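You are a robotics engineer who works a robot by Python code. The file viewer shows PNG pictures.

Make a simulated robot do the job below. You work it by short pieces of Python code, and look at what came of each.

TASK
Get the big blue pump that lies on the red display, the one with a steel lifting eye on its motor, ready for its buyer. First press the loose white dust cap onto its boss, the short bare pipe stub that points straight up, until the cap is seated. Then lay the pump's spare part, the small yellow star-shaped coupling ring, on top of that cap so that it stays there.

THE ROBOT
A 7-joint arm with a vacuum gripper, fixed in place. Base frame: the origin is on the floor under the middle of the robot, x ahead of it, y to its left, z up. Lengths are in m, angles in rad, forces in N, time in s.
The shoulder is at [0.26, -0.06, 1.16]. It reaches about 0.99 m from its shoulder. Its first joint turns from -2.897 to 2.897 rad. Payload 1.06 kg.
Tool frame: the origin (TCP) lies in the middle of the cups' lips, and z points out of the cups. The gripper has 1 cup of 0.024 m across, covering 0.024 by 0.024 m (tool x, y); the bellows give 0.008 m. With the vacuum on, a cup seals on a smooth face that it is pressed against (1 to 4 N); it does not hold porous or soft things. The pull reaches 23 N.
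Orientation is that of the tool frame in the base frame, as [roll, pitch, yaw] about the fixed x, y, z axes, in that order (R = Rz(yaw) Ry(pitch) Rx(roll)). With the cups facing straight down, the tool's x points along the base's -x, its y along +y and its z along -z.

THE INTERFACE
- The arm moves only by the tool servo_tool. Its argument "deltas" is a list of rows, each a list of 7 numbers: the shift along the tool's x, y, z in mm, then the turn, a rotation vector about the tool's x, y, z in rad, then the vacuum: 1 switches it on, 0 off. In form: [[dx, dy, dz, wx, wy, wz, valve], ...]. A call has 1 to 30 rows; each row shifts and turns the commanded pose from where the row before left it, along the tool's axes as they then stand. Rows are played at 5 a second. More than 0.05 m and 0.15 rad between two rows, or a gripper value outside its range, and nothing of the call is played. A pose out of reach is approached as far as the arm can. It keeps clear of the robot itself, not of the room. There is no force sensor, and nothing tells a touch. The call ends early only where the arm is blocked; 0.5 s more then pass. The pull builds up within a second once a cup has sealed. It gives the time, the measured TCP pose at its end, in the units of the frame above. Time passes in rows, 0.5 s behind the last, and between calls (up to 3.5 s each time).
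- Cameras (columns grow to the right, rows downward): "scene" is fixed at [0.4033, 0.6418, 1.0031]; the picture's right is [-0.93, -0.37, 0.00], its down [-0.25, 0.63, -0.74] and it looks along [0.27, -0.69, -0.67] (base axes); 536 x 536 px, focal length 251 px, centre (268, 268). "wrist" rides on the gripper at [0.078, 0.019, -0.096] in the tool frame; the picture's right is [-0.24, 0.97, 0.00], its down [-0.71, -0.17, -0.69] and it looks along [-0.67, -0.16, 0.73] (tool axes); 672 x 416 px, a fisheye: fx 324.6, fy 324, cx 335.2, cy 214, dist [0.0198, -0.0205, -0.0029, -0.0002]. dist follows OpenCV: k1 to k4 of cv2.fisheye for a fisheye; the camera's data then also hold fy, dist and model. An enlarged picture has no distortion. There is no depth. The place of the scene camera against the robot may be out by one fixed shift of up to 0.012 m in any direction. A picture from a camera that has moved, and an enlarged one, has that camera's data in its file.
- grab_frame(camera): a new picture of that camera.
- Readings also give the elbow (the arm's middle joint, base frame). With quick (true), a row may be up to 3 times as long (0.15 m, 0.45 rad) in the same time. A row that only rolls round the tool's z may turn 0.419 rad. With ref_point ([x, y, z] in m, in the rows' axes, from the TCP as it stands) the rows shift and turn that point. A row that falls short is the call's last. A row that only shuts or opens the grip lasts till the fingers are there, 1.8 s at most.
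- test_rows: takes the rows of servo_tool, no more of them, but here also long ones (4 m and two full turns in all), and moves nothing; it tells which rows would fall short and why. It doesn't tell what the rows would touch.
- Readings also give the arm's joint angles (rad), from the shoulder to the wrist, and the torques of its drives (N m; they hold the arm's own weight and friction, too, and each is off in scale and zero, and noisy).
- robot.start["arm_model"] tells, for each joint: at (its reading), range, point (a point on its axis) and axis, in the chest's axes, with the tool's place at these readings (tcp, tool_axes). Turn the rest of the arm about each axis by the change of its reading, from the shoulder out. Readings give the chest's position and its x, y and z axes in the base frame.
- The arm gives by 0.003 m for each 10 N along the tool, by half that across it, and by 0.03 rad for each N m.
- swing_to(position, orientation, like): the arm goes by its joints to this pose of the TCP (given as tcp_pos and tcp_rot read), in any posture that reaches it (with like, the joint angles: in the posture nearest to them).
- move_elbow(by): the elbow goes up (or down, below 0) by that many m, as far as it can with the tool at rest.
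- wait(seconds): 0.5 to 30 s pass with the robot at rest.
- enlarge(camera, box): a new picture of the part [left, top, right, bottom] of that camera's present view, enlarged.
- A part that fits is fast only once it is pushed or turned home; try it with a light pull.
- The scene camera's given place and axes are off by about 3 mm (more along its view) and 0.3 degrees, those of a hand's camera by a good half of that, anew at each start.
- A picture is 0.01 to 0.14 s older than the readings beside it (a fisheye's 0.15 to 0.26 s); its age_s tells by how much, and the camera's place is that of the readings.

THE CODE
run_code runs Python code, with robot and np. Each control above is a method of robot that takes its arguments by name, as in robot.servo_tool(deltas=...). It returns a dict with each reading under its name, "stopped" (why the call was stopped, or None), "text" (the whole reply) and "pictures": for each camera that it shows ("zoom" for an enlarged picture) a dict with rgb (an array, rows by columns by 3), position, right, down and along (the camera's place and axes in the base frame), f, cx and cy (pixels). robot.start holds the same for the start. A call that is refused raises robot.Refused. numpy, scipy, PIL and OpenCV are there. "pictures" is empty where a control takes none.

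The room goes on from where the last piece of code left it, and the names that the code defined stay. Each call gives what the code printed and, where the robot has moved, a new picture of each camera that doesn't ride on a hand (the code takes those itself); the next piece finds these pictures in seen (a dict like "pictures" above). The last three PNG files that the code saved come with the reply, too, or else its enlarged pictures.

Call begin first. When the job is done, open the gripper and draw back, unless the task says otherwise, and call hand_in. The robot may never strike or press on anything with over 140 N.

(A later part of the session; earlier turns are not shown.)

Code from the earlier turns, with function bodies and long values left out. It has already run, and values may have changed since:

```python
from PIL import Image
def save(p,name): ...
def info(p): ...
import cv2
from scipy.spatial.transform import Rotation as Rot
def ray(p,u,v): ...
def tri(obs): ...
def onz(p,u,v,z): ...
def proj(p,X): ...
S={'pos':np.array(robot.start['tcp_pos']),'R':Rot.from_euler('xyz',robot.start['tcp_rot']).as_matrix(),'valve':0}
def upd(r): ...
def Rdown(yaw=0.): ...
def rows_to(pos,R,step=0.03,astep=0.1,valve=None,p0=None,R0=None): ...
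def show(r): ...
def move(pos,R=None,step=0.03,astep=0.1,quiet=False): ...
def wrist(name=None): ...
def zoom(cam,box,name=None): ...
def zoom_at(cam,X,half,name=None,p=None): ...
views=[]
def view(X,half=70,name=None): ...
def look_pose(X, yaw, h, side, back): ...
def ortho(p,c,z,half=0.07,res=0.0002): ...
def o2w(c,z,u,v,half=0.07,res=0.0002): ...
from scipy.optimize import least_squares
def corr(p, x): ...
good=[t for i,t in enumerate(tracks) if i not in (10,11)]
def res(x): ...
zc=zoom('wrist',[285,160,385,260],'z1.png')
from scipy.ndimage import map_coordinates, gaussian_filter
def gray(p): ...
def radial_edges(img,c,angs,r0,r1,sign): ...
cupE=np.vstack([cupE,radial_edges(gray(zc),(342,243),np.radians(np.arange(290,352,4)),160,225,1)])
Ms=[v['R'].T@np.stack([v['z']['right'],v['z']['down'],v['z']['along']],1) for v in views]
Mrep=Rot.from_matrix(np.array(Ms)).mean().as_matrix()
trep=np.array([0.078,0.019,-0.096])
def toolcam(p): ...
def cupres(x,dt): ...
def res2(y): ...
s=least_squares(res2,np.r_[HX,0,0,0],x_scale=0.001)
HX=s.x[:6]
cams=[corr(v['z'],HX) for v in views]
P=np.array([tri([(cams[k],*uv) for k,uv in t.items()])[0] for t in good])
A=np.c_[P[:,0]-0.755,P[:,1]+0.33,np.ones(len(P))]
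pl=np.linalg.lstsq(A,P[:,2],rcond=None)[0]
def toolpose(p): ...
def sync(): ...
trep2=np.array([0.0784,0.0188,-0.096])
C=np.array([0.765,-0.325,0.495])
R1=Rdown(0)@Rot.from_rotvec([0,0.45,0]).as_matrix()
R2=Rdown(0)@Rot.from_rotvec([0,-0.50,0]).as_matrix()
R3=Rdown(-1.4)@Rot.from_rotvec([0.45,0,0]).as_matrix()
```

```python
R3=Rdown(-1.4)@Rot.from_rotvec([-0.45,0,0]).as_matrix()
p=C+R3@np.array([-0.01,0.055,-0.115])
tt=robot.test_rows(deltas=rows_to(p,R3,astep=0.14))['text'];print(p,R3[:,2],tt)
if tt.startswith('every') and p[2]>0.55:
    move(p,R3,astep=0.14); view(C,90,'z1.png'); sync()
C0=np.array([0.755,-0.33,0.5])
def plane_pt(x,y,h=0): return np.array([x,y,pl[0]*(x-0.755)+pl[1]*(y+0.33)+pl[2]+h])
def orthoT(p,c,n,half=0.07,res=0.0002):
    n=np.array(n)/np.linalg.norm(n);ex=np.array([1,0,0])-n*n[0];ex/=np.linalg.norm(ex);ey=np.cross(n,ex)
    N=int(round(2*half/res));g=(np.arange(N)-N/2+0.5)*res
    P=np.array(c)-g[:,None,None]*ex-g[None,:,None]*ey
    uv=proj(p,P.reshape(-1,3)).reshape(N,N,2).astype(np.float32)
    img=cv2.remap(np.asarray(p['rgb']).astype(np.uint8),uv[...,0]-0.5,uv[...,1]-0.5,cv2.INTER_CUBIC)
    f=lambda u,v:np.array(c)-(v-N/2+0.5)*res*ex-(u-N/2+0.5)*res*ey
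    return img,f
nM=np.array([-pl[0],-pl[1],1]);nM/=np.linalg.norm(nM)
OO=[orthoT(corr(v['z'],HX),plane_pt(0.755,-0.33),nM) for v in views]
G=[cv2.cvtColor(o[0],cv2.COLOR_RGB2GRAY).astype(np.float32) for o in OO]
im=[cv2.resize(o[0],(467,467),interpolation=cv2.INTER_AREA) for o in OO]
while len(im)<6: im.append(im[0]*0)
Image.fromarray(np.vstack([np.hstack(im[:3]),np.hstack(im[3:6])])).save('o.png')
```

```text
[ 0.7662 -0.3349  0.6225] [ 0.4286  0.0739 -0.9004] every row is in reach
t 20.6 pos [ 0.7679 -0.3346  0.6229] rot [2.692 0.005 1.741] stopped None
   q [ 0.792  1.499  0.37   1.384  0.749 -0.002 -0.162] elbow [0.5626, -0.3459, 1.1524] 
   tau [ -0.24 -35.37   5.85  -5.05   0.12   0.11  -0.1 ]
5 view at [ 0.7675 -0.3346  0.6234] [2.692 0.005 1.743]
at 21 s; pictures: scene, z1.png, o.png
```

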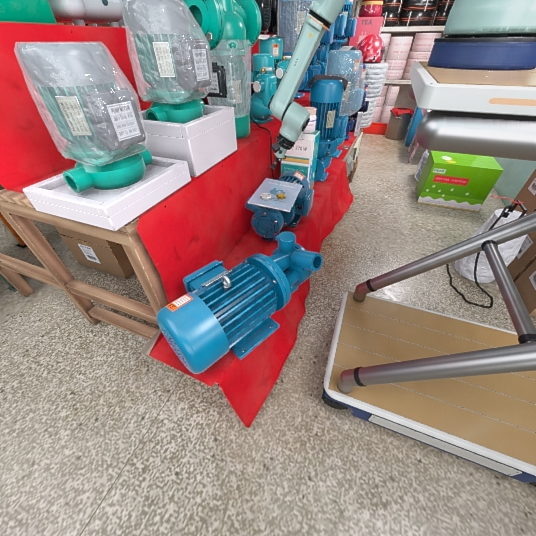

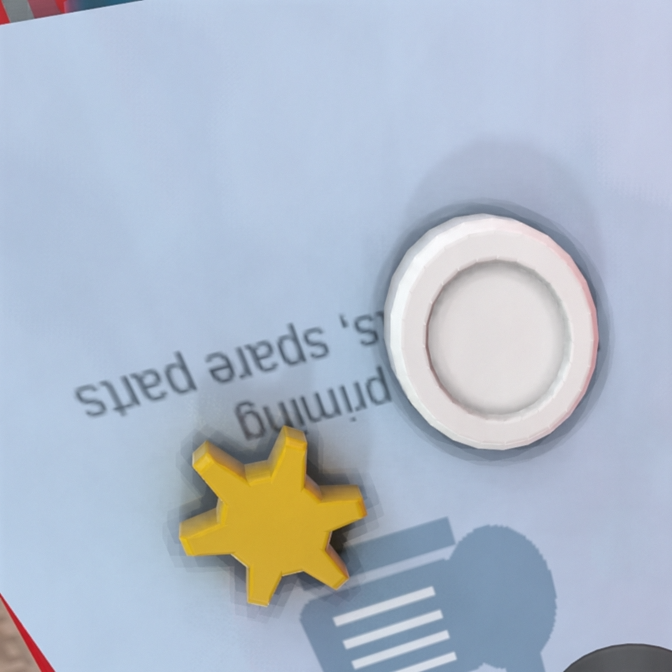

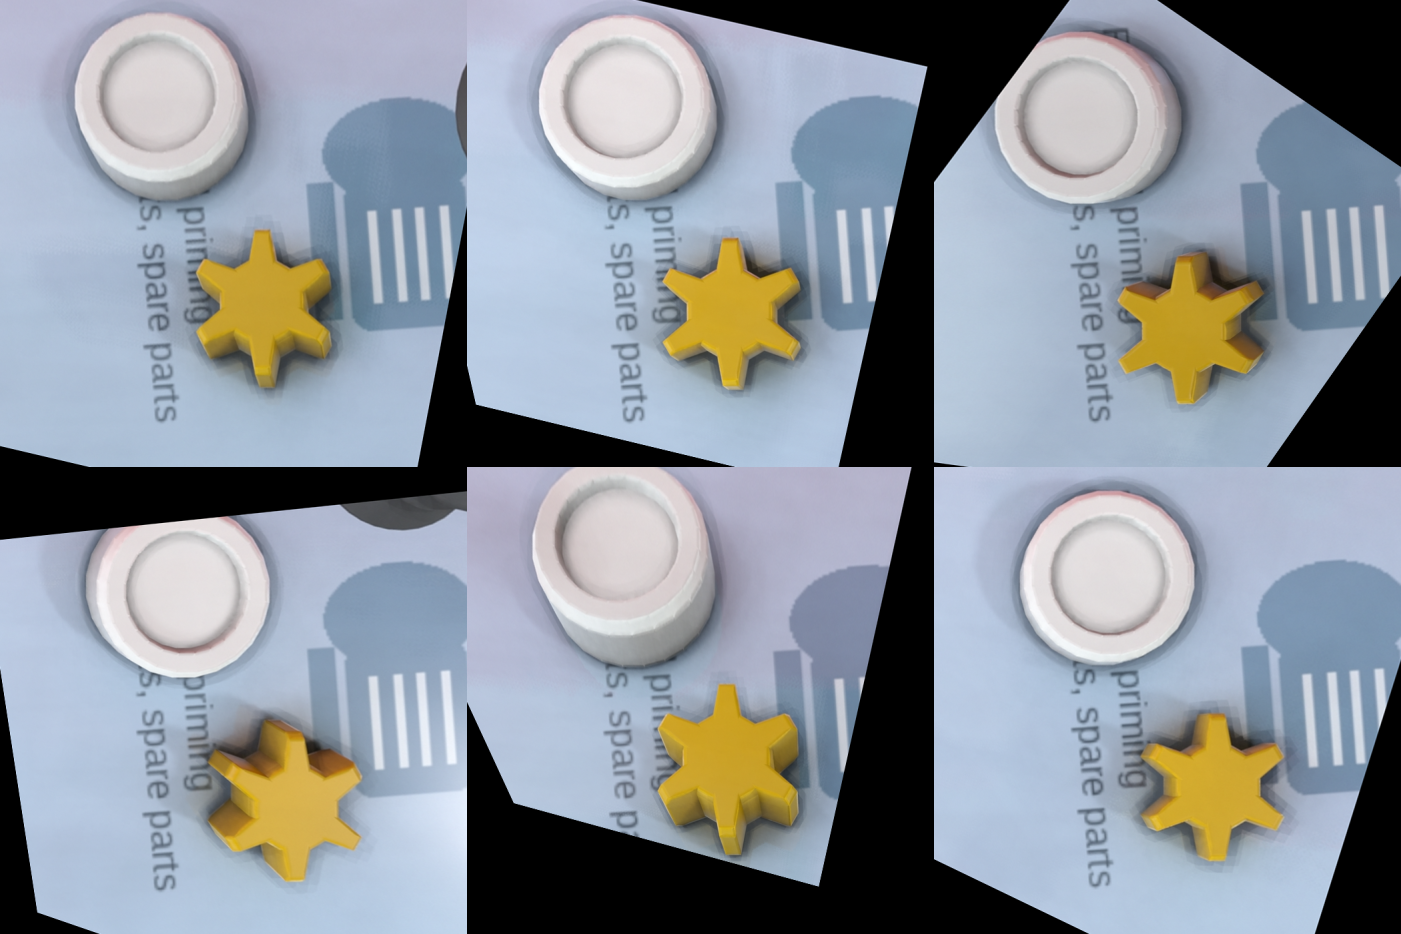

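```python
pts0=[(247,612),(242,560),(236,470),(231,405),(226,365),(565,448),(560,322),(598,320),(604,446),(475,282),(282,335),(220,335),(585,150),(490,205)]
tracks=[]
for (u,v) in pts0:
    h=20
    T=G[0][v-h:v+h+1,u-h:u+h+1]
    tr={0:(u,v)}
    for k in range(1,len(views)):
        s=12
        x0=u-h-s;y0=v-h-s
        I=G[k][y0:v+h+s+1,x0:u+h+s+1]
        m=cv2.matchTemplate(I,T,cv2.TM_CCOEFF_NORMED)
        j,i=np.unravel_index(m.argmax(),m.shape)
        if m[j,i]>0.9 and 0<i<2*s and 0<j<2*s:
            dx=0.5*(m[j,i-1]-m[j,i+1])/(m[j,i-1]-2*m[j,i]+m[j,i+1]);dy=0.5*(m[j-1,i]-m[j+1,i])/(m[j-1,i]-2*m[j,i]+m[j+1,i])
            tr[k]=(x0+h+i+dx,y0+h+j+dy)
    print((u,v),{k:np.round(np.array(t)-[u,v],1).tolist() for k,t in tr.items()})
    tracks.append({k:proj(corr(views[k]['z'],HX),OO[k][1](*t))[0] for k,t in tr.items()})
good=tracks[:12]
def cupres(x,dt,rl):
    q=toolcam(zc);q['position']=trep2+dt;q=corr(q,x)
    P=np.array([onz(q,u,v,rl[1]) for u,v in cupE])
    return (np.hypot(P[:,0],P[:,1])-0.012-rl[0])
def res2(y):
    return np.r_[res(y[:6]),cupres(y[:6],y[6:9],y[9:11])/0.0005,y[6:9]/0.0003,y[9:11]/0.0005]
s0=least_squares(res,HX,x_scale=0.001);print('no cup',s0.x,np.sqrt(np.mean(s0.fun[:-6]**2))*1.5)
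s=least_squares(res2,np.r_[HX,np.zeros(5)],x_scale=0.001);print(s.x, np.std(cupres(s.x[:6],s.x[6:9],s.x[9:]))*1000, np.sqrt(np.mean(res(s.x[:6])[:-6]**2))*1.5)
for X in (s0.x,s.x[:6]):
    cams=[corr(v['z'],X) for v in views]
    P=np.array([tri([(cams[k],*uv) for k,uv in t.items()])[0] for t in good])
    A=np.c_[P[:,0]-0.755,P[:,1]+0.33,np.ones(len(P))];pl=np.linalg.lstsq(A,P[:,2],rcond=None)[0];print(pl,(A@pl-P[:,2])*1000,P[0])
```

```text
(247, 612) {0: [0, 0], 1: [1.6, 0.1], 2: [-0.2, -0.3], 3: [-1.1, 2.2], 5: [0.0, -2.9]}
(242, 560) {0: [0, 0], 1: [1.6, -0.0], 2: [-0.3, -0.2], 3: [-1.0, 1.7], 5: [0.0, -3.2]}
(236, 470) {0: [0, 0], 1: [1.4, -0.5], 2: [-0.6, -0.0], 3: [-0.9, 0.4], 4: [-1.1, 0.8], 5: [-0.0, -3.9]}
(231, 405) {0: [0, 0], 1: [1.5, -0.9], 2: [-0.7, 0.1], 3: [-0.8, -0.3], 4: [-0.9, 0.5], 5: [-0.0, -4.4]}
(226, 365) {0: [0, 0], 1: [1.5, -1.1], 2: [-0.8, 0.1], 3: [-0.6, -0.6], 4: [-0.8, 0.4], 5: [0.1, -4.6]}
(565, 448) {0: [0, 0], 1: [3.4, -0.7], 2: [0.6, -0.1], 3: [1.7, -1.1], 5: [1.5, -5.1]}
(560, 322) {0: [0, 0], 1: [3.5, -1.1], 2: [0.5, -0.0], 3: [1.8, -2.3], 4: [0.1, 1.4], 5: [1.6, -5.5]}
(598, 320) {0: [0, 0], 1: [3.8, -1.2], 2: [0.7, -0.1], 3: [2.0, -2.6], 5: [1.6, -5.6]}
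(604, 446) {0: [0, 0], 2: [0.8, -0.1], 3: [2.0, -1.4], 5: [1.6, -4.9]}
(475, 282) {0: [0, 0], 1: [2.9, -1.4], 2: [-0.2, -0.0], 3: [1.1, -2.7], 4: [-0.2, 1.0], 5: [1.0, -5.7]}
(282, 335) {0: [0, 0], 1: [1.8, -1.3], 2: [-0.7, -0.1], 4: [-0.5, 0.3], 5: [0.3, -5.1]}
(220, 335) {0: [0, 0], 1: [1.5, -1.1], 2: [-1.1, 0.0], 3: [-0.7, -1.1], 4: [-0.7, 0.2], 5: [-0.0, -4.9]}
(585, 150) {0: [0, 0], 1: [2.9, -2.2], 3: [1.5, -4.1], 4: [0.1, 0.9], 5: [2.0, -6.7]}
(490, 205) {0: [0, 0], 1: [3.1, -2.2], 2: [-0.1, -0.5], 3: [1.9, -4.0], 4: [0.2, 1.1], 5: [1.3, -6.0]}
no cup [ 0.0048 -0.0024 -0.006  -0.0001 -0.0002 -0.003 ] 1.190664148305328
[ 0.0051 -0.0026 -0.0061 -0.     -0.0001 -0.003  -0.0002  0.0002 -0.0001
  0.0006  0.0003] 0.03247097380925619 1.1878520513279058
[ 0.0497 -0.0042  0.4943] [ 0.047  -0.0088  0.0368 -0.0282 -0.0838 -0.0041  0.1207 -0.0734 -0.0789
  0.033   0.1478 -0.108 ] [ 0.7024 -0.3096  0.4915]
[ 0.0494 -0.0041  0.4943] [ 0.0461 -0.009   0.0365 -0.0274 -0.0822 -0.0073  0.1206 -0.0747 -0.0739
  0.0326  0.1444 -0.1057] [ 0.7024 -0.3096  0.4916]
at 21 s; pictures: none, as the robot has not moved
```

```python
HX=s.x[:6].copy();trep2=trep2+s.x[6:9]
nM=np.array([-pl[0],-pl[1],1]);nM/=np.linalg.norm(nM)
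cams=[corr(v['z'],HX) for v in views]
rowsI=[]
for c0,h in [((0.7835,-0.3095),0.010),((0.730,-0.339),0.010)]:
    ims=[]
    for cam in cams:
        im,f=orthoT(cam,plane_pt(*c0)+nM*h,nM,half=0.03,res=0.00015)
        im=im.copy();cv2.drawMarker(im,(200,200),(255,0,0),cv2.MARKER_CROSS,20,1)
        for rr in (0.012,0.017,0.022): cv2.circle(im,(200,200),int(rr/0.00015),(0,0,255),1)
        ims.append(im)
    rowsI.append(np.vstack([np.hstack(ims[:3]),np.hstack(ims[3:])]))
Image.fromarray(rowsI[0]).save('o1.png');Image.fromarray(rowsI[1]).save('o2.png')
```

```text
at 21 s; pictures: o1.png, o2.png
```

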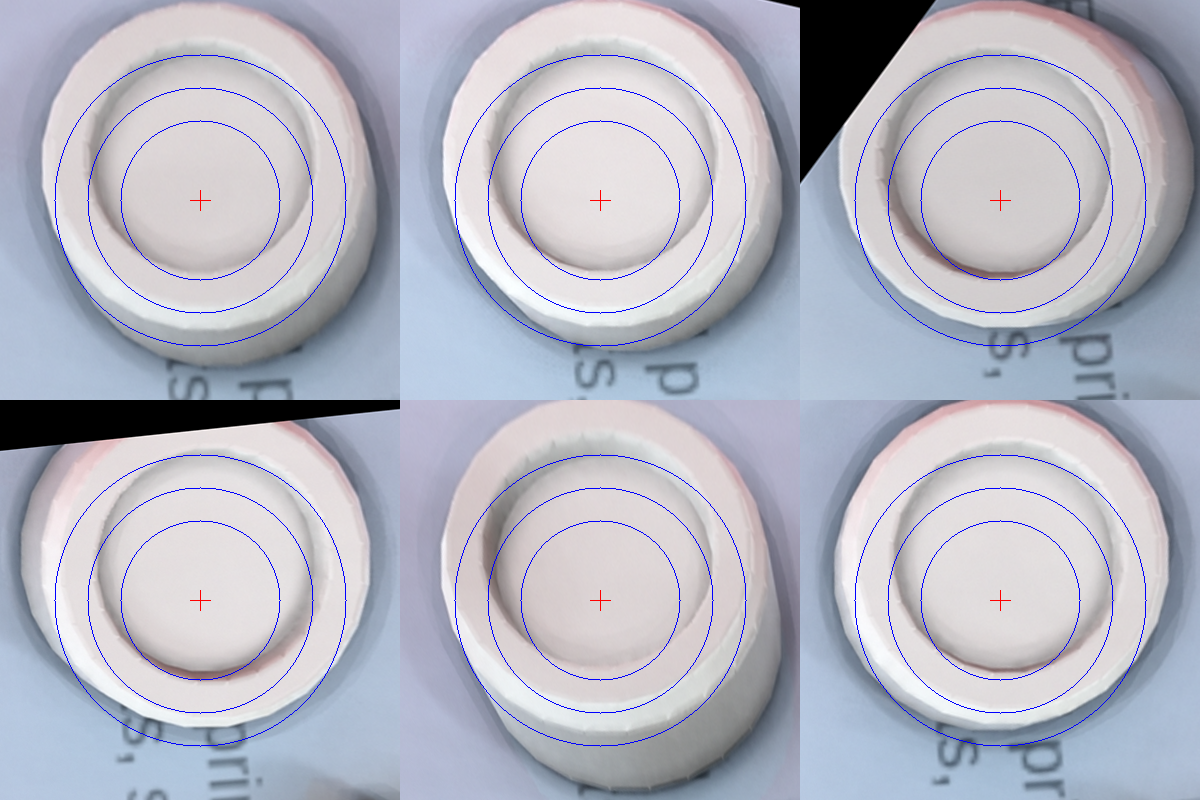

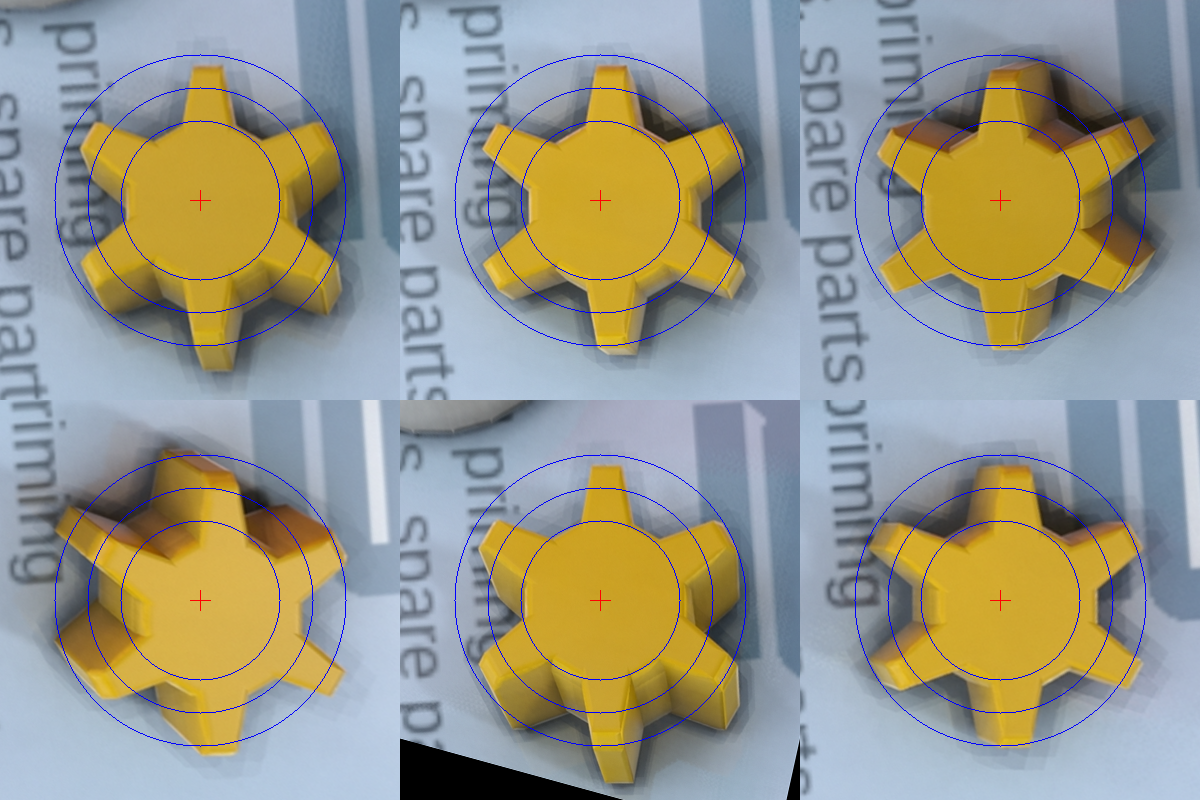

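```python
B=np.array([0.599,-0.018,0.52])
sync()
move([0.66,-0.2,0.66],Rdown(0),astep=0.14,quiet=True);sync()
nb0=len(views)
for i,(yaw,h,side,back) in enumerate([(0,0.09,0.065,0.02),(1.3,0.09,0.065,0.02),(-1.2,0.09,-0.065,0.02)]):
    p,R=look_pose(B,yaw,h,side,back)
    tt=robot.test_rows(deltas=rows_to(p,R,astep=0.14))['text'];print(p,tt)
    if not tt.startswith('every'): break
    move(p,R,astep=0.14)
    view(B,85,f'z{i+1}.png');sync()
```

```text
[ 0.579 -0.083  0.61 ] every row is in reach
t 25.7 pos [ 0.5793 -0.0838  0.6121] rot [ 3.14  -0.008 -3.141] stopped None
   q [ 0.087  1.454  0.159  1.963  0.541 -0.309 -0.588] elbow [0.6707, -0.0872, 1.1684] 
   tau [ -0.44 -29.79   1.64  -0.04   0.43   0.13   0.05]
6 view at [ 0.5792 -0.0839  0.6121] [ 3.14  -0.008 -3.141]
[ 0.6563 -0.0547  0.61  ] every row is in reach
t 28.9 pos [ 0.6561 -0.0528  0.6091] rot [-3.141  0.002 -1.843] stopped None
   q [-0.194  1.435 -0.005  1.89  -0.031 -0.188 -1.075] elbow [0.6678, 0.0188, 1.1801] 
   tau [ -0.16 -31.87   0.38  -1.02   0.3    0.08   0.03]
7 view at [ 0.656  -0.0527  0.6091] [-3.141  0.002 -1.843]
[0.6523 0.0242 0.61  ] every row is in reach
t 33.6 pos [0.6524 0.0244 0.6097] rot [3.14  0.005 1.945] stopped None
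   q [-0.36   1.449 -0.108  1.67   1.349  0.103  0.197] elbow [0.6464, 0.0813, 1.1733] 
   tau [ -0.24 -33.49  -0.82  -2.     0.25   0.08  -0.05]
8 view at [0.6524 0.0242 0.6097] [3.14  0.005 1.945]
at 34 s; pictures: scene, z1.png, z2.png, z3.png
```

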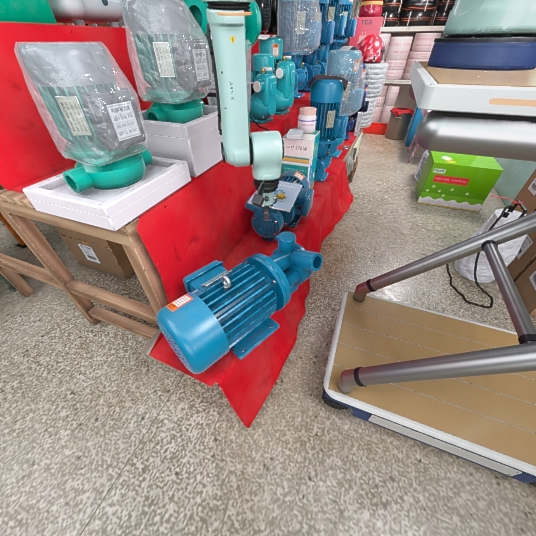

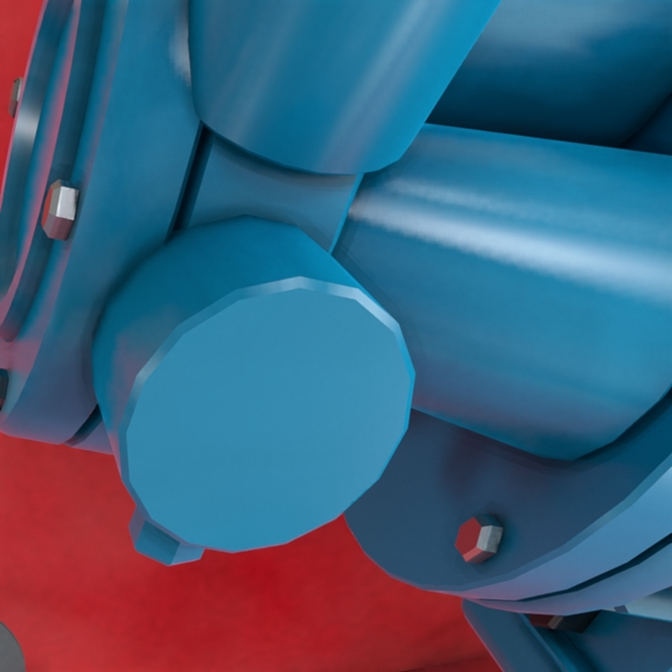

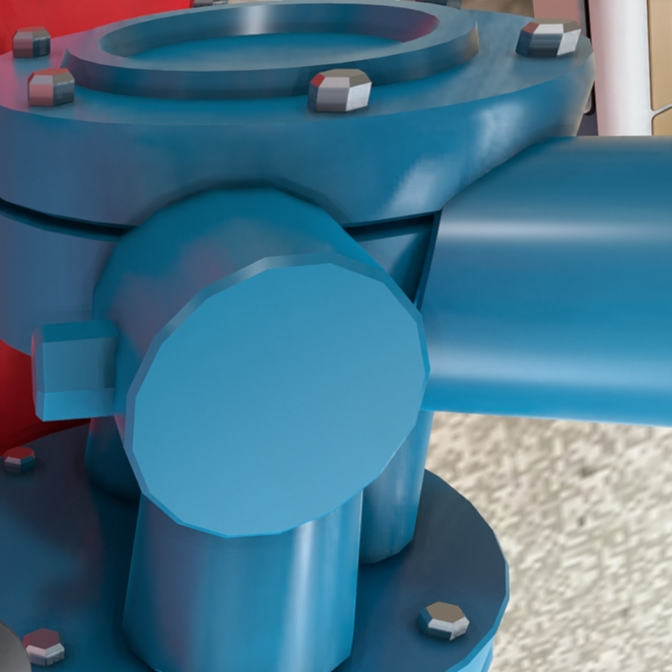

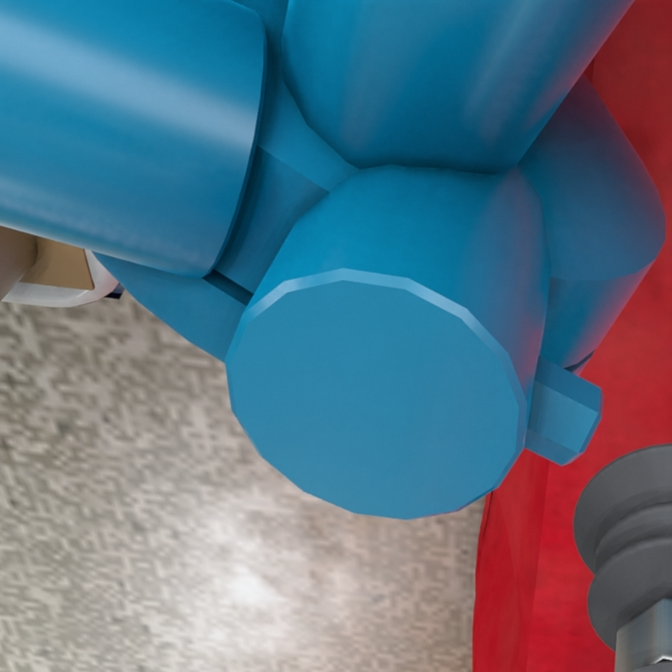

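```python
cb=[corr(v['z'],HX) for v in views[6:9]]
Bc,e=tri([(cb[0],268,419),(cb[1],279,399),(cb[2],373,400)]);print(Bc,e)
ims=[]
for cam in cb:
    im,f=orthoT(cam,Bc,[0,0,1],half=0.036,res=0.00012)
    im=im.copy();cv2.drawMarker(im,(300,300),(255,0,0),cv2.MARKER_CROSS,20,1)
    for rr in (0.025,0.03): cv2.circle(im,(300,300),int(rr/0.00012),(255,255,0),1)
    ims.append(im)
Image.fromarray(np.hstack(ims)).save('o1.png')
```

```text
[ 0.5971 -0.0207  0.5241] [1.63, 1.58, 0.54]
at 34 s; pictures: o1.png
```

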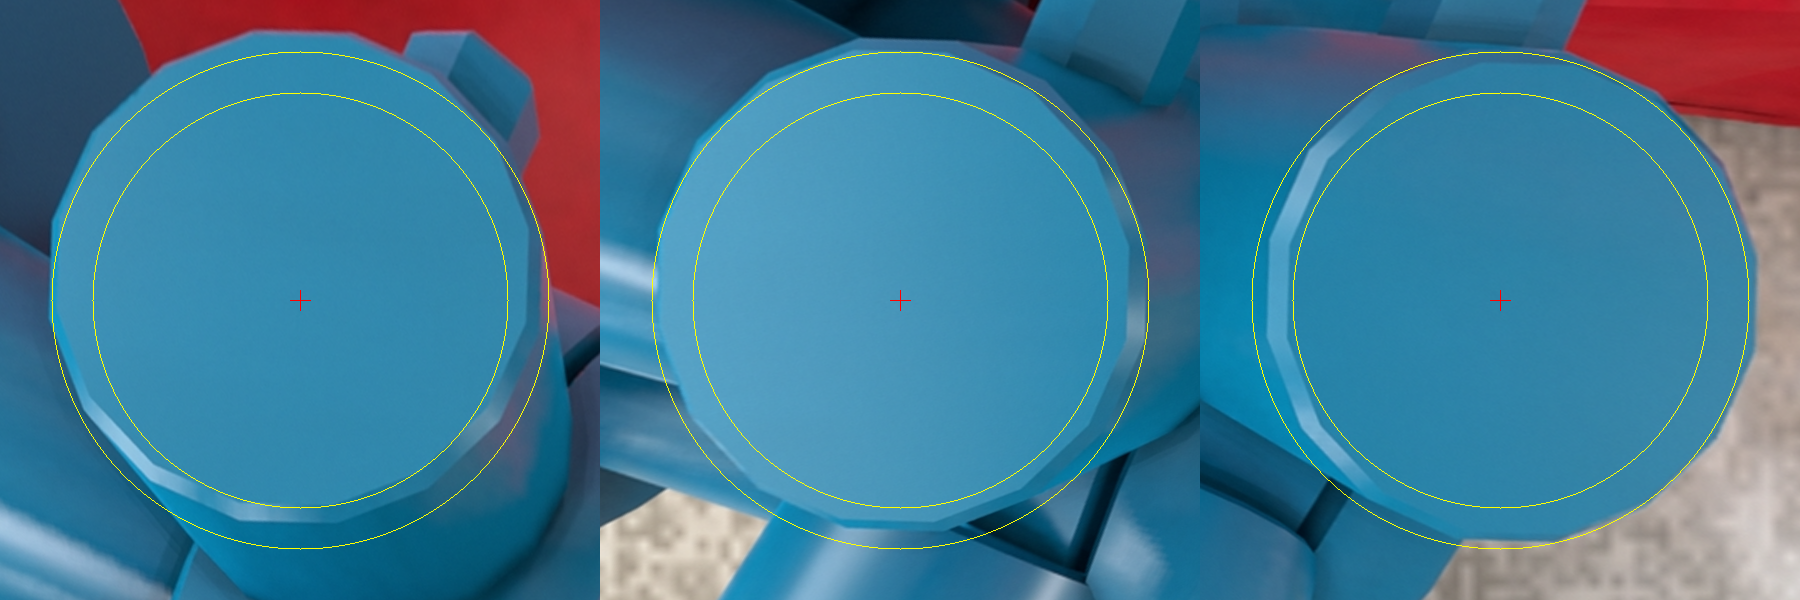

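```python
V6=[(255,31),(350,33),(432,70),(497,135),(528,225),(526,315),(488,402),(418,466),(333,503),(240,500),(158,464),(93,400),(56,313),(53,222),(93,132),(165,65)]
V7=[(860,40),(950,42),(1035,82),(1095,155),(1129,245),(1126,335),(1087,422),(1020,488),(935,522),(843,519),(757,484),(692,415),(656,325),(657,235),(697,145),(767,76)]
V8=[(1490,62),(1578,62),(1662,98),(1724,168),(1757,260),(1755,350),(1717,440),(1648,507),(1562,541),(1468,540),(1385,500),(1323,430),(1289,340),(1290,248),(1328,162),(1400,97)]
obs=[proj(cb[k],np.array([f(u-600*k,v) for u,v in V])) for k,V in enumerate((V6,V7,V8))]
def poly(y,outer=False,t=0.):
    n=np.array([y[3],y[4],1.]);n/=np.linalg.norm(n);ex=np.array([1,0,0])-n*n[0];ex/=np.linalg.norm(ex);ey=np.cross(n,ex)
    a=y[6]-np.arange(16)*np.pi/8
    r=y[5]+(y[7] if outer else 0)
    return y[:3]+r*(np.cos(a)[:,None]*ex+np.sin(a)[:,None]*ey)-(n*y[8] if outer else 0)
def rb(y):
    y=np.r_[y,0,0]
    return np.concatenate([(proj(cb[k],poly(y))-obs[k]).ravel() for k in range(3)])
sb=least_squares(rb,np.r_[Bc,0,0,0.028,0.19],loss='soft_l1',x_scale=[.001]*3+[.01]*2+[.001,.01]);print(sb.x,np.std(sb.fun))
yb=np.r_[sb.x,0.0012,0.0012]
def grad_fit(yb,W):
    E=[]
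    for k in range(3):
        img=gaussian_filter(np.asarray(cb[k]['rgb']).astype(float),(0.7,0.7,0))
        Pi,Po=poly(yb),poly(yb,True)
        for i in range(16):
            mid=(Pi[i]+Pi[(i+1)%16])/2;out=mid-yb[:3];out/=np.linalg.norm(out)
            vd=cb[k]['position']-mid;vd/=np.linalg.norm(vd);fac=out@vd
            if fac>0.15: outer=False
            elif fac<-0.15: outer=True
            else: continue
            Pp=Po if outer else Pi
            a,b=proj(cb[k],Pp[[i,(i+1)%16]]);d=(b-a)/np.linalg.norm(b-a);nn=np.array([-d[1],d[0]])
            ss=np.arange(-W,W+.01,0.25);prof=0
            for t in np.linspace(0.25,0.75,9):
                q=a+(b-a)*t+ss[:,None]*nn-0.5
                prof=prof+np.stack([map_coordinates(img[...,c],[q[:,1],q[:,0]],order=1) for c in range(3)],1)/9
            g=np.linalg.norm(np.gradient(prof,axis=0),axis=1)*4
            j=g.argmax()
            if g[j]>2 and 0<j<len(ss)-1: E.append((k,i,outer,(a+b)/2+ss[j]*nn))
    def rr(y):
        o=[]
        for k,i,outer,q in E:
            a,b=proj(cb[k],poly(y,outer)[[i,(i+1)%16]]);d=(b-a)/np.linalg.norm(b-a)
            o.append((q-a)@np.array([-d[1],d[0]]))
        return np.r_[o,(y[7]-y[8])/0.0003,(y[6]-sb.x[6])/0.005]
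    s=least_squares(rr,yb,loss='soft_l1',x_scale=[.001]*3+[.01]*2+[.001,.01,.001,.001]);print(len(E),s.x,np.std(s.fun));return s.x
yb=grad_fit(yb,5);yb=grad_fit(yb,4)
ims=[]
for k in range(3):
    im=np.asarray(cb[k]['rgb']).astype(np.uint8).copy()
    for o in (False,True):
        for q in proj(cb[k],poly(yb,o)): cv2.circle(im,(int(q[0]),int(q[1])),1,(255,255*o,0),-1)
    ims.append(im[230:580,100:550])
Image.fromarray(np.hstack(ims)).save('o1.png')
```

```text
[ 0.5987 -0.0212  0.5273 -0.0142 -0.0026  0.0282  0.1739] 3.484343948448391
38 [ 0.5989 -0.0213  0.5274  0.0029 -0.0097  0.0284  0.174   0.0008  0.001 ] 2.1403783574076236
35 [ 0.5989 -0.0213  0.5274  0.0011 -0.0063  0.0285  0.174   0.0007  0.0009] 1.8875928406822304
at 34 s; pictures: o1.png
```

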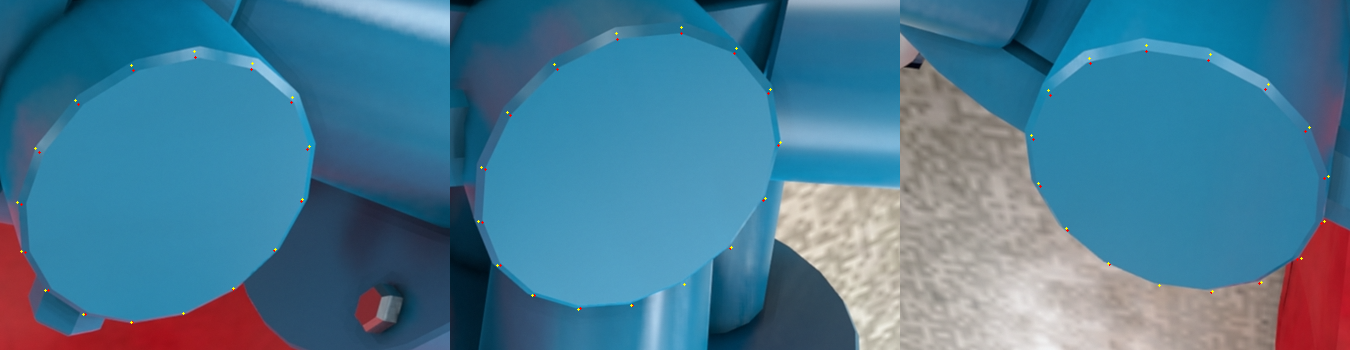

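```python
BOSS=yb[:3].copy()
def Rn(n,yaw):
    n=np.array(n,float)/np.linalg.norm(n);ax=np.cross([0,0,1.],n);s_=np.linalg.norm(ax)
    T=Rot.from_rotvec(ax/s_*np.arcsin(s_)).as_matrix() if s_>1e-9 else np.eye(3)
    return T@Rdown(yaw)
_,fc=orthoT(cams[0],plane_pt(0.7835,-0.3095)+nM*0.0105,nM,half=0.03,res=0.00015)
CAP=fc(201.5,158);print('cap top',CAP)
Rc=Rn(nM,0)
def goto(p,R,step=0.03,astep=0.14,it=1):
    for i in range(it):
        sync();r=move(p,R,step,astep,quiet=(i<it-1))
        if r['stopped']:break
    robot.wait(seconds=0.5);w=sync()
    print('err mm',(S['pos']-p)*1000,'rot err',Rot.from_matrix(S['R']@R.T).as_rotvec());return w
sync()
move([0.68,-0.15,0.65],Rdown(0),astep=0.14,quiet=True)
sync()
print(robot.test_rows(deltas=rows_to(CAP-nM*0.008,Rc))['text'])
move(CAP+nM*0.08,Rc,quiet=True)
w=goto(CAP+nM*0.02,Rc,step=0.015,it=2);save(w,'w.png')
zh=zoom('wrist',[255,100,415,260],'z1.png')
im,_=orthoT(corr(zh,HX),CAP,nM,half=0.035,res=0.0001);im=im.copy()
for rr in (0.012,0.017,0.025): cv2.circle(im,(350,350),int(rr/0.0001),(0,0,255),1)
Image.fromarray(im).save('o1.png')
```

```text
cap top [ 0.7892 -0.3098  0.5065]
every row is in reach
t 40.5 pos [ 0.7884 -0.3094  0.5264] rot [-3.14   0.046  3.138] stopped None
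   q [ 0.251  1.766 -0.155  0.948  0.417  0.41  -0.597] elbow [0.6444, -0.1661, 1.041] 
   tau [ -0.15 -37.37  -1.3   -6.11   0.04  -0.04  -0.09]
err mm [1.1604 0.5871 0.026 ] rot err [ 0.0036  0.0001 -0.0029]
at 41 s; pictures: scene, w.png, z1.png, o1.png
```

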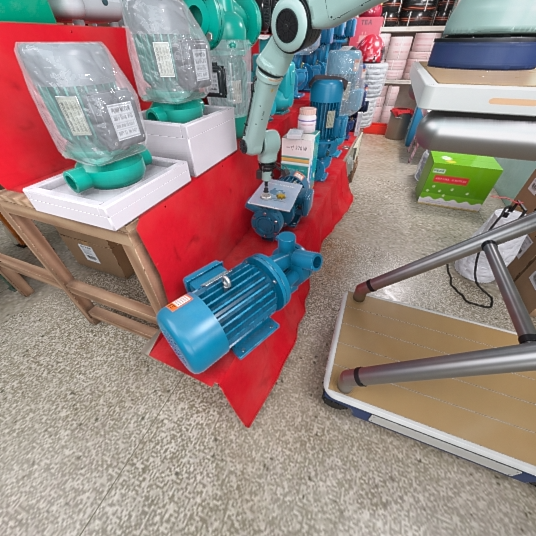

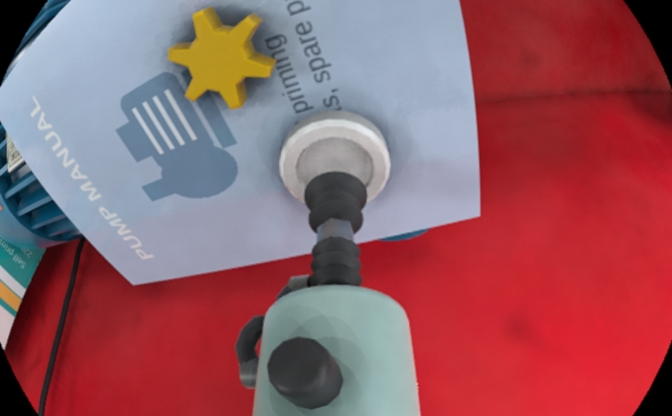

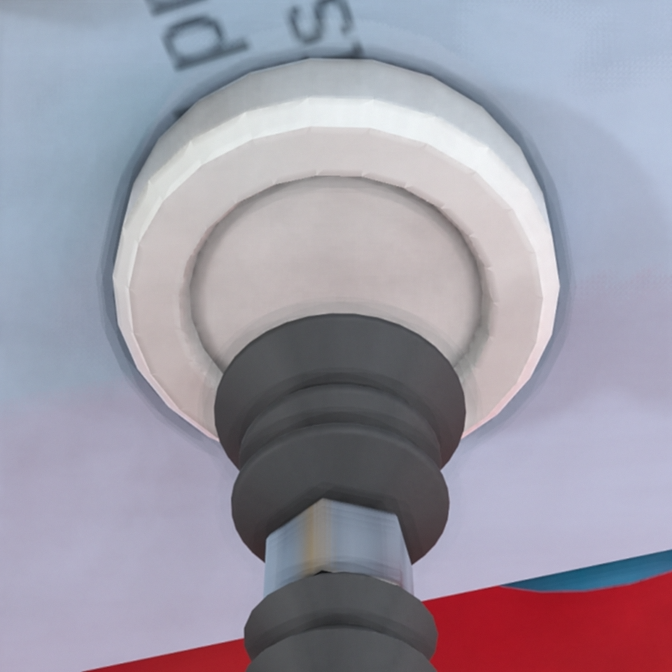

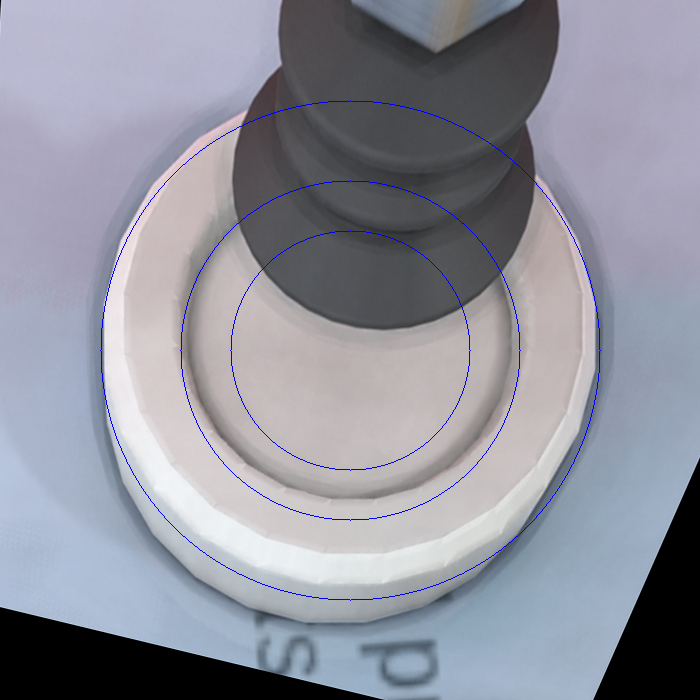

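```python
zh2=zoom('wrist',[130,0,400,230],'z1.png')
def refmap():
    return orthoT(corr(views[0]['z'],HX),plane_pt(0.755,-0.33),nM)
REF,fREF=refmap();GREF=cv2.cvtColor(REF,cv2.COLOR_RGB2GRAY).astype(np.float32)
def match(cam,pts=pts0[:12]+[(630,318),(668,315),(640,443),(290,400),(225,345)],s=16,h=20,thr=0.88):
    im,f=orthoT(cam,plane_pt(0.755,-0.33),nM);g=cv2.cvtColor(im,cv2.COLOR_RGB2GRAY).astype(np.float32);out={}
    for (u,v) in pts:
        T=GREF[v-h:v+h+1,u-h:u+h+1];x0=u-h-s;y0=v-h-s
        I=g[y0:v+h+s+1,x0:u+h+s+1]
        if I.shape!=(2*(h+s)+1,)*2: continue
        m=cv2.matchTemplate(I,T,cv2.TM_CCOEFF_NORMED);j,i=np.unravel_index(m.argmax(),m.shape)
        if m[j,i]>thr and 0<i<2*s and 0<j<2*s:
            dx=0.5*(m[j,i-1]-m[j,i+1])/(m[j,i-1]-2*m[j,i]+m[j,i+1]);dy=0.5*(m[j-1,i]-m[j+1,i])/(m[j-1,i]-2*m[j,i]+m[j+1,i])
            out[(u,v)]=(x0+h+i+dx,y0+h+j+dy)
    return out,f
for nm,cam in [(k,corr(views[k]['z'],HX)) for k in range(6)]+[('hover',corr(zh2,HX))]:
    o,f=match(cam);d=np.array([f(*o[k])-f(*k) for k in o])*1000
    print(nm,len(o),d.mean(0),d.std(0))
```

```text
0 16 [0.0003 0.0009 0.    ] [0.0029 0.0011 0.0001]
1 12 [ 0.2068 -0.4559  0.0121] [0.0995 0.2141 0.0054]
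2 15 [0.1089 0.0046 0.0054] [0.0797 0.1854 0.0046]
3 14 [-0.0774 -0.2712 -0.0027] [0.288  0.2796 0.0154]
4 8 [-0.2842  0.0866 -0.0144] [0.0924 0.113  0.0043]
5 14 [ 0.5089 -0.1523  0.0258] [0.1683 0.1379 0.0089]
hover 14 [2.1293 0.0064 0.1053] [0.1841 0.4172 0.01  ]
at 41 s; pictures: z1.png
```

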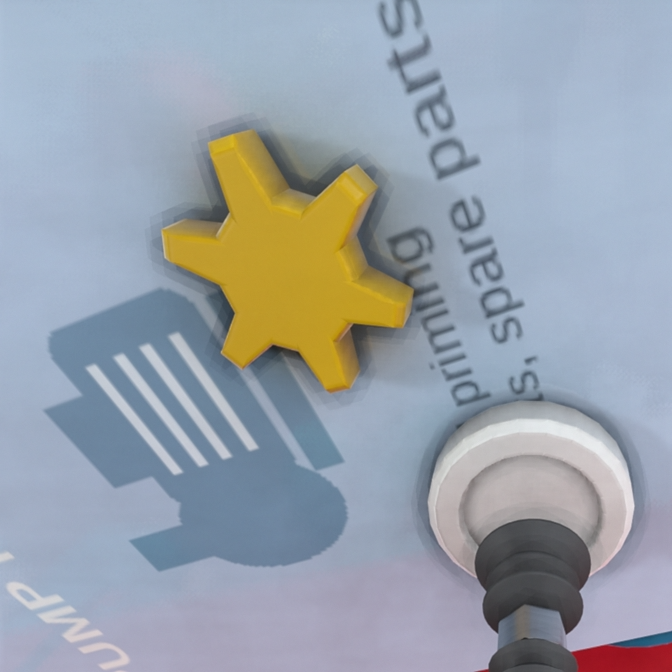

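```python
def shiftcam(cam,y):
    q=dict(cam);Rr=Rot.from_rotvec(y[3:]).as_matrix()
    for k in ('right','down','along'): q[k]=Rr@np.array(cam[k])
    q['position']=np.array(cam['position'])+y[:3];return q
def resect(z):
    cam=corr(z,HX);o,f=match(cam)
    X=np.array([fREF(*k) for k in o]);uv=proj(cam,np.array([f(*o[k]) for k in o]))
    rr=lambda y:np.r_[(proj(shiftcam(cam,y),X)-uv).ravel()/0.5,y[:3]/0.0012,y[3:]/0.002]
    s=least_squares(rr,np.zeros(6),x_scale=0.001,loss='soft_l1')
    print('resect n',len(o),'shift mm',s.x[:3]*1000,'rot',s.x[3:],'rms px',np.std(s.fun[:-6])*0.5)
    zz=shiftcam(z,s.x)
    return s.x,toolpose(zz)
y,(tp,tR)=resect(zh2)
print(tp,(tp-(CAP+nM*0.02))*1000,Rot.from_matrix(tR@Rc.T).as_rotvec())
def rel(d,step=0.01,rv=None,valve=None,quiet=False):
    # shift d (base axes) from the commanded pose
    if valve is not None: S['valve']=valve
    R=S['R'] if rv is None else Rot.from_rotvec(rv).as_matrix()@S['R']
    return move(S['pos']+np.array(d),R,step=step,quiet=quiet)
sync()
rel(CAP+nM*0.002-tp,step=0.006)
robot.wait(seconds=0.5);sync()
zh2=zoom('wrist',[130,0,400,230],'z1.png')
y,(tp,tR)=resect(zh2);print(tp,(tp-CAP)*1000)
zh=zoom('wrist',[255,120,415,280],'z2.png')
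```

```text
resect n 14 shift mm [-1.2824 -0.6583 -1.3818] rot [ 0.0004  0.0026 -0.0001] rms px 0.23785976636312922
[ 0.7878 -0.3097  0.5249] [-0.3619 -0.0401 -1.5773] [ 0.004   0.0026 -0.003 ]
t 42.0 pos [ 0.7903 -0.3099  0.5125] rot [-3.14   0.046  3.138] stopped None
   q [ 0.253  1.813 -0.157  0.88   0.401  0.426 -0.572] elbow [0.638, -0.1639, 1.0178] 
   tau [  0.8  -35.72  -1.92  -6.04  -0.2    0.16   0.02]
resect n 14 shift mm [ 0.1302 -0.9491 -0.5532] rot [0.0001 0.0031 0.0008] rms px 0.27733299351696605
[ 0.7891 -0.3099  0.5084] [-0.114  -0.1525  1.9587]
at 42 s; pictures: scene, z1.png, z2.png
```

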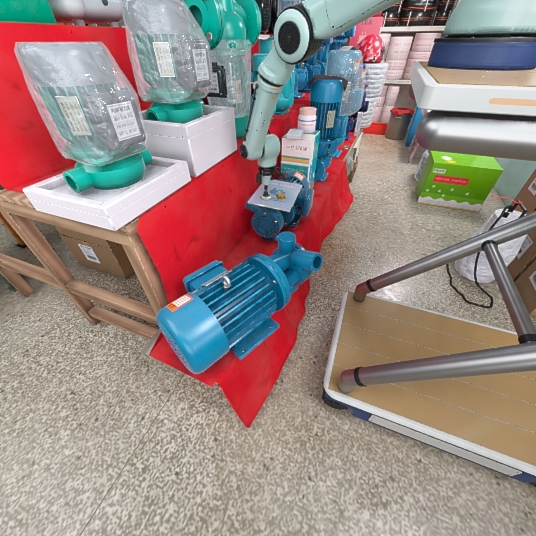

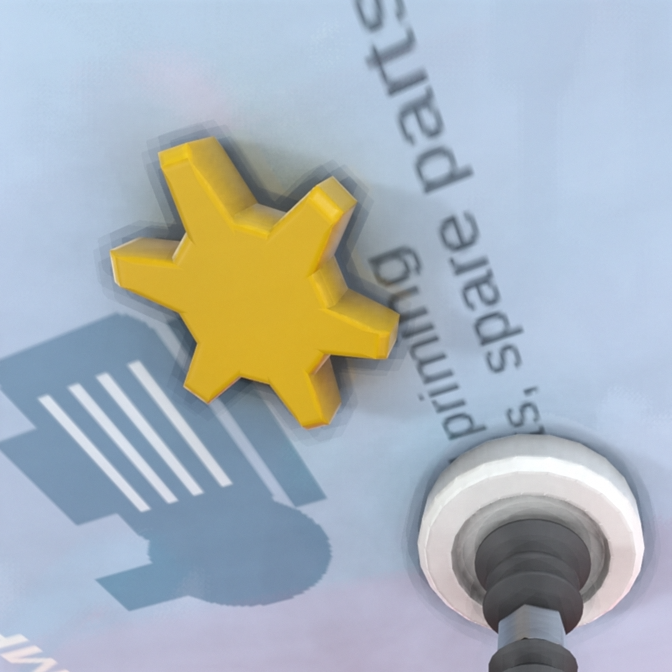

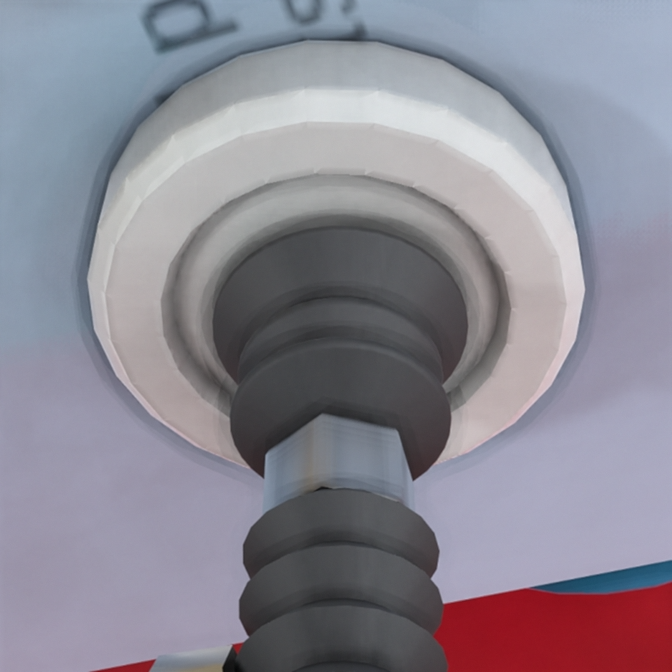

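```python
def tstep(dx=0,dy=0,dz=0,valve=None,n=1,wait=0.5,w=(0,0,0)):
    if valve is not None:S['valve']=valve
    r=upd(robot.servo_tool(deltas=[[dx/n,dy/n,dz/n,w[0]/n,w[1]/n,w[2]/n,S['valve']]]*n))
    if r['stopped']: print(r['text'])
    if wait: r=upd(robot.wait(seconds=wait))
    show(r);return r
BOX=[255,120,415,280]
zfree=zh
ims=[]
for d in [(0.1,-0.4,2.5),(0,0,2),(0,0,2)]:
    tstep(*d)
    z=zoom('wrist',[130,0,400,230]);y,(tp,tR)=resect(z);print((tp-CAP)*1000)
    ims.append(np.asarray(zoom('wrist',BOX)['rgb'])[:,60:620])
Image.fromarray(np.hstack(ims).astype(np.uint8)).save('o1.png')
```

```text
t 43.4 pos [ 0.7907 -0.3093  0.5084] rot [-3.14   0.046  3.138] stopped None
   q [ 0.253  1.824 -0.159  0.866  0.398  0.431 -0.569] elbow [0.6393, -0.1641, 1.018] 
   tau [  0.12 -36.13  -1.6   -6.14  -0.16  -0.03   0.08]
resect n 14 shift mm [-0.3336  0.4099 -1.7896] rot [-0.      0.0034  0.0005] rms px 0.23519864865213402
[ 0.3796 -0.466  -0.0215]
t 44.4 pos [ 0.7914 -0.3095  0.5069] rot [-3.14   0.048  3.138] stopped None
   q [ 0.255  1.829 -0.159  0.855  0.396  0.435 -0.565] elbow [0.6383, -0.1663, 1.0147] 
   tau [ -0.71 -35.02  -1.37  -5.97  -0.15  -0.09   0.06]
resect n 14 shift mm [-1.1975  0.471  -0.707 ] rot [ 0.0006  0.0039 -0.0002] rms px 0.25640735658184616
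[ 0.9499 -0.7325 -1.6026]
t 45.4 pos [ 0.7908 -0.3098  0.5053] rot [-3.14   0.048  3.138] stopped None
   q [ 0.255  1.833 -0.159  0.852  0.394  0.435 -0.564] elbow [0.6365, -0.1633, 1.0148] 
   tau [  0.15 -33.7   -0.67  -5.34  -0.08   0.06  -0.08]
resect n 14 shift mm [-0.5089 -0.0603 -0.6003] rot [0.0001 0.0043 0.0003] rms px 0.2776741133361982
[ 0.7194 -0.6543 -2.7149]
at 45 s; pictures: scene, o1.png
```

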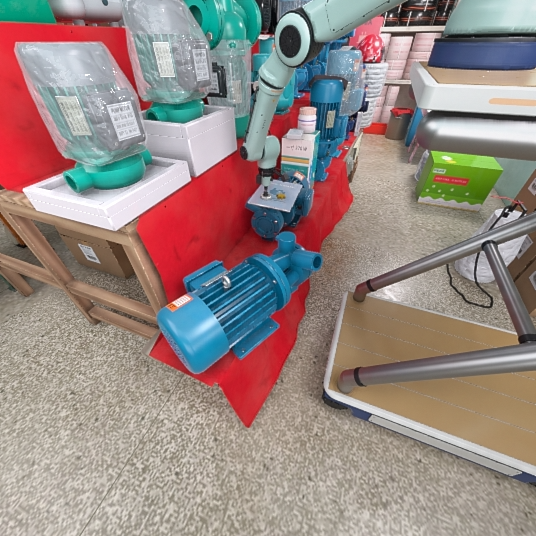

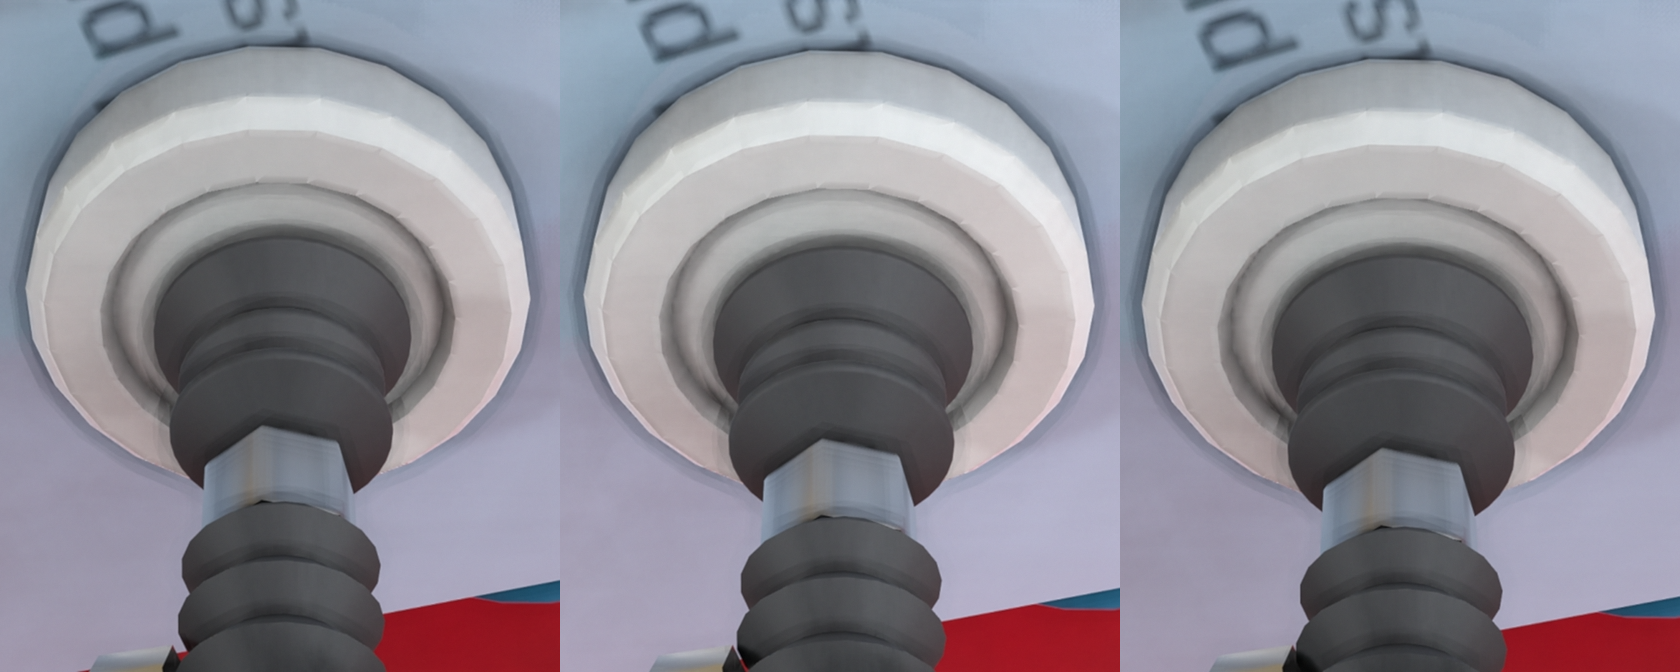

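```python
tstep(valve=1,wait=1.2)
ims=[np.asarray(zoom('wrist',BOX)['rgb'])[:,60:620]]
tstep(dz=-8,n=4)
ims.append(np.asarray(zoom('wrist',BOX)['rgb'])[:,60:620])
tstep(dz=-25,n=5)
zheld=zoom('wrist',BOX)
ims.append(np.asarray(zheld['rgb'])[:,60:620])
Image.fromarray(np.hstack(ims).astype(np.uint8)).save('o1.png')
zoom('scene',[240,165,310,235],'z1.png');wrist('w.png');
```

```text
t 47.4 pos [ 0.7895 -0.3105  0.506 ] rot [-3.14   0.046  3.138] stopped None
   q [ 0.255  1.836 -0.159  0.846  0.394  0.436 -0.562] elbow [0.6365, -0.1621, 1.0143] 
   tau [ -1.02 -17.83   2.3   -2.29   0.43   0.09  -0.06]
t 49.0 pos [ 0.7898 -0.3101  0.5122] rot [-3.14   0.046  3.138] stopped None
   q [ 0.253  1.813 -0.157  0.881  0.4    0.426 -0.572] elbow [0.6379, -0.1638, 1.0223] 
   tau [ -0.09 -21.09   1.9   -3.41   0.5    0.14   0.  ]
t 50.9 pos [ 0.7893 -0.3092  0.5376] rot [-3.14   0.046  3.138] stopped None
   q [ 0.251  1.738 -0.15   0.977  0.412  0.405 -0.599] elbow [0.6474, -0.1665, 1.0481] 
   tau [ -0.32 -20.38   2.1   -2.73   0.42   0.04  -0.06]
at 51 s; pictures: scene, o1.png, z1.png, w.png
```

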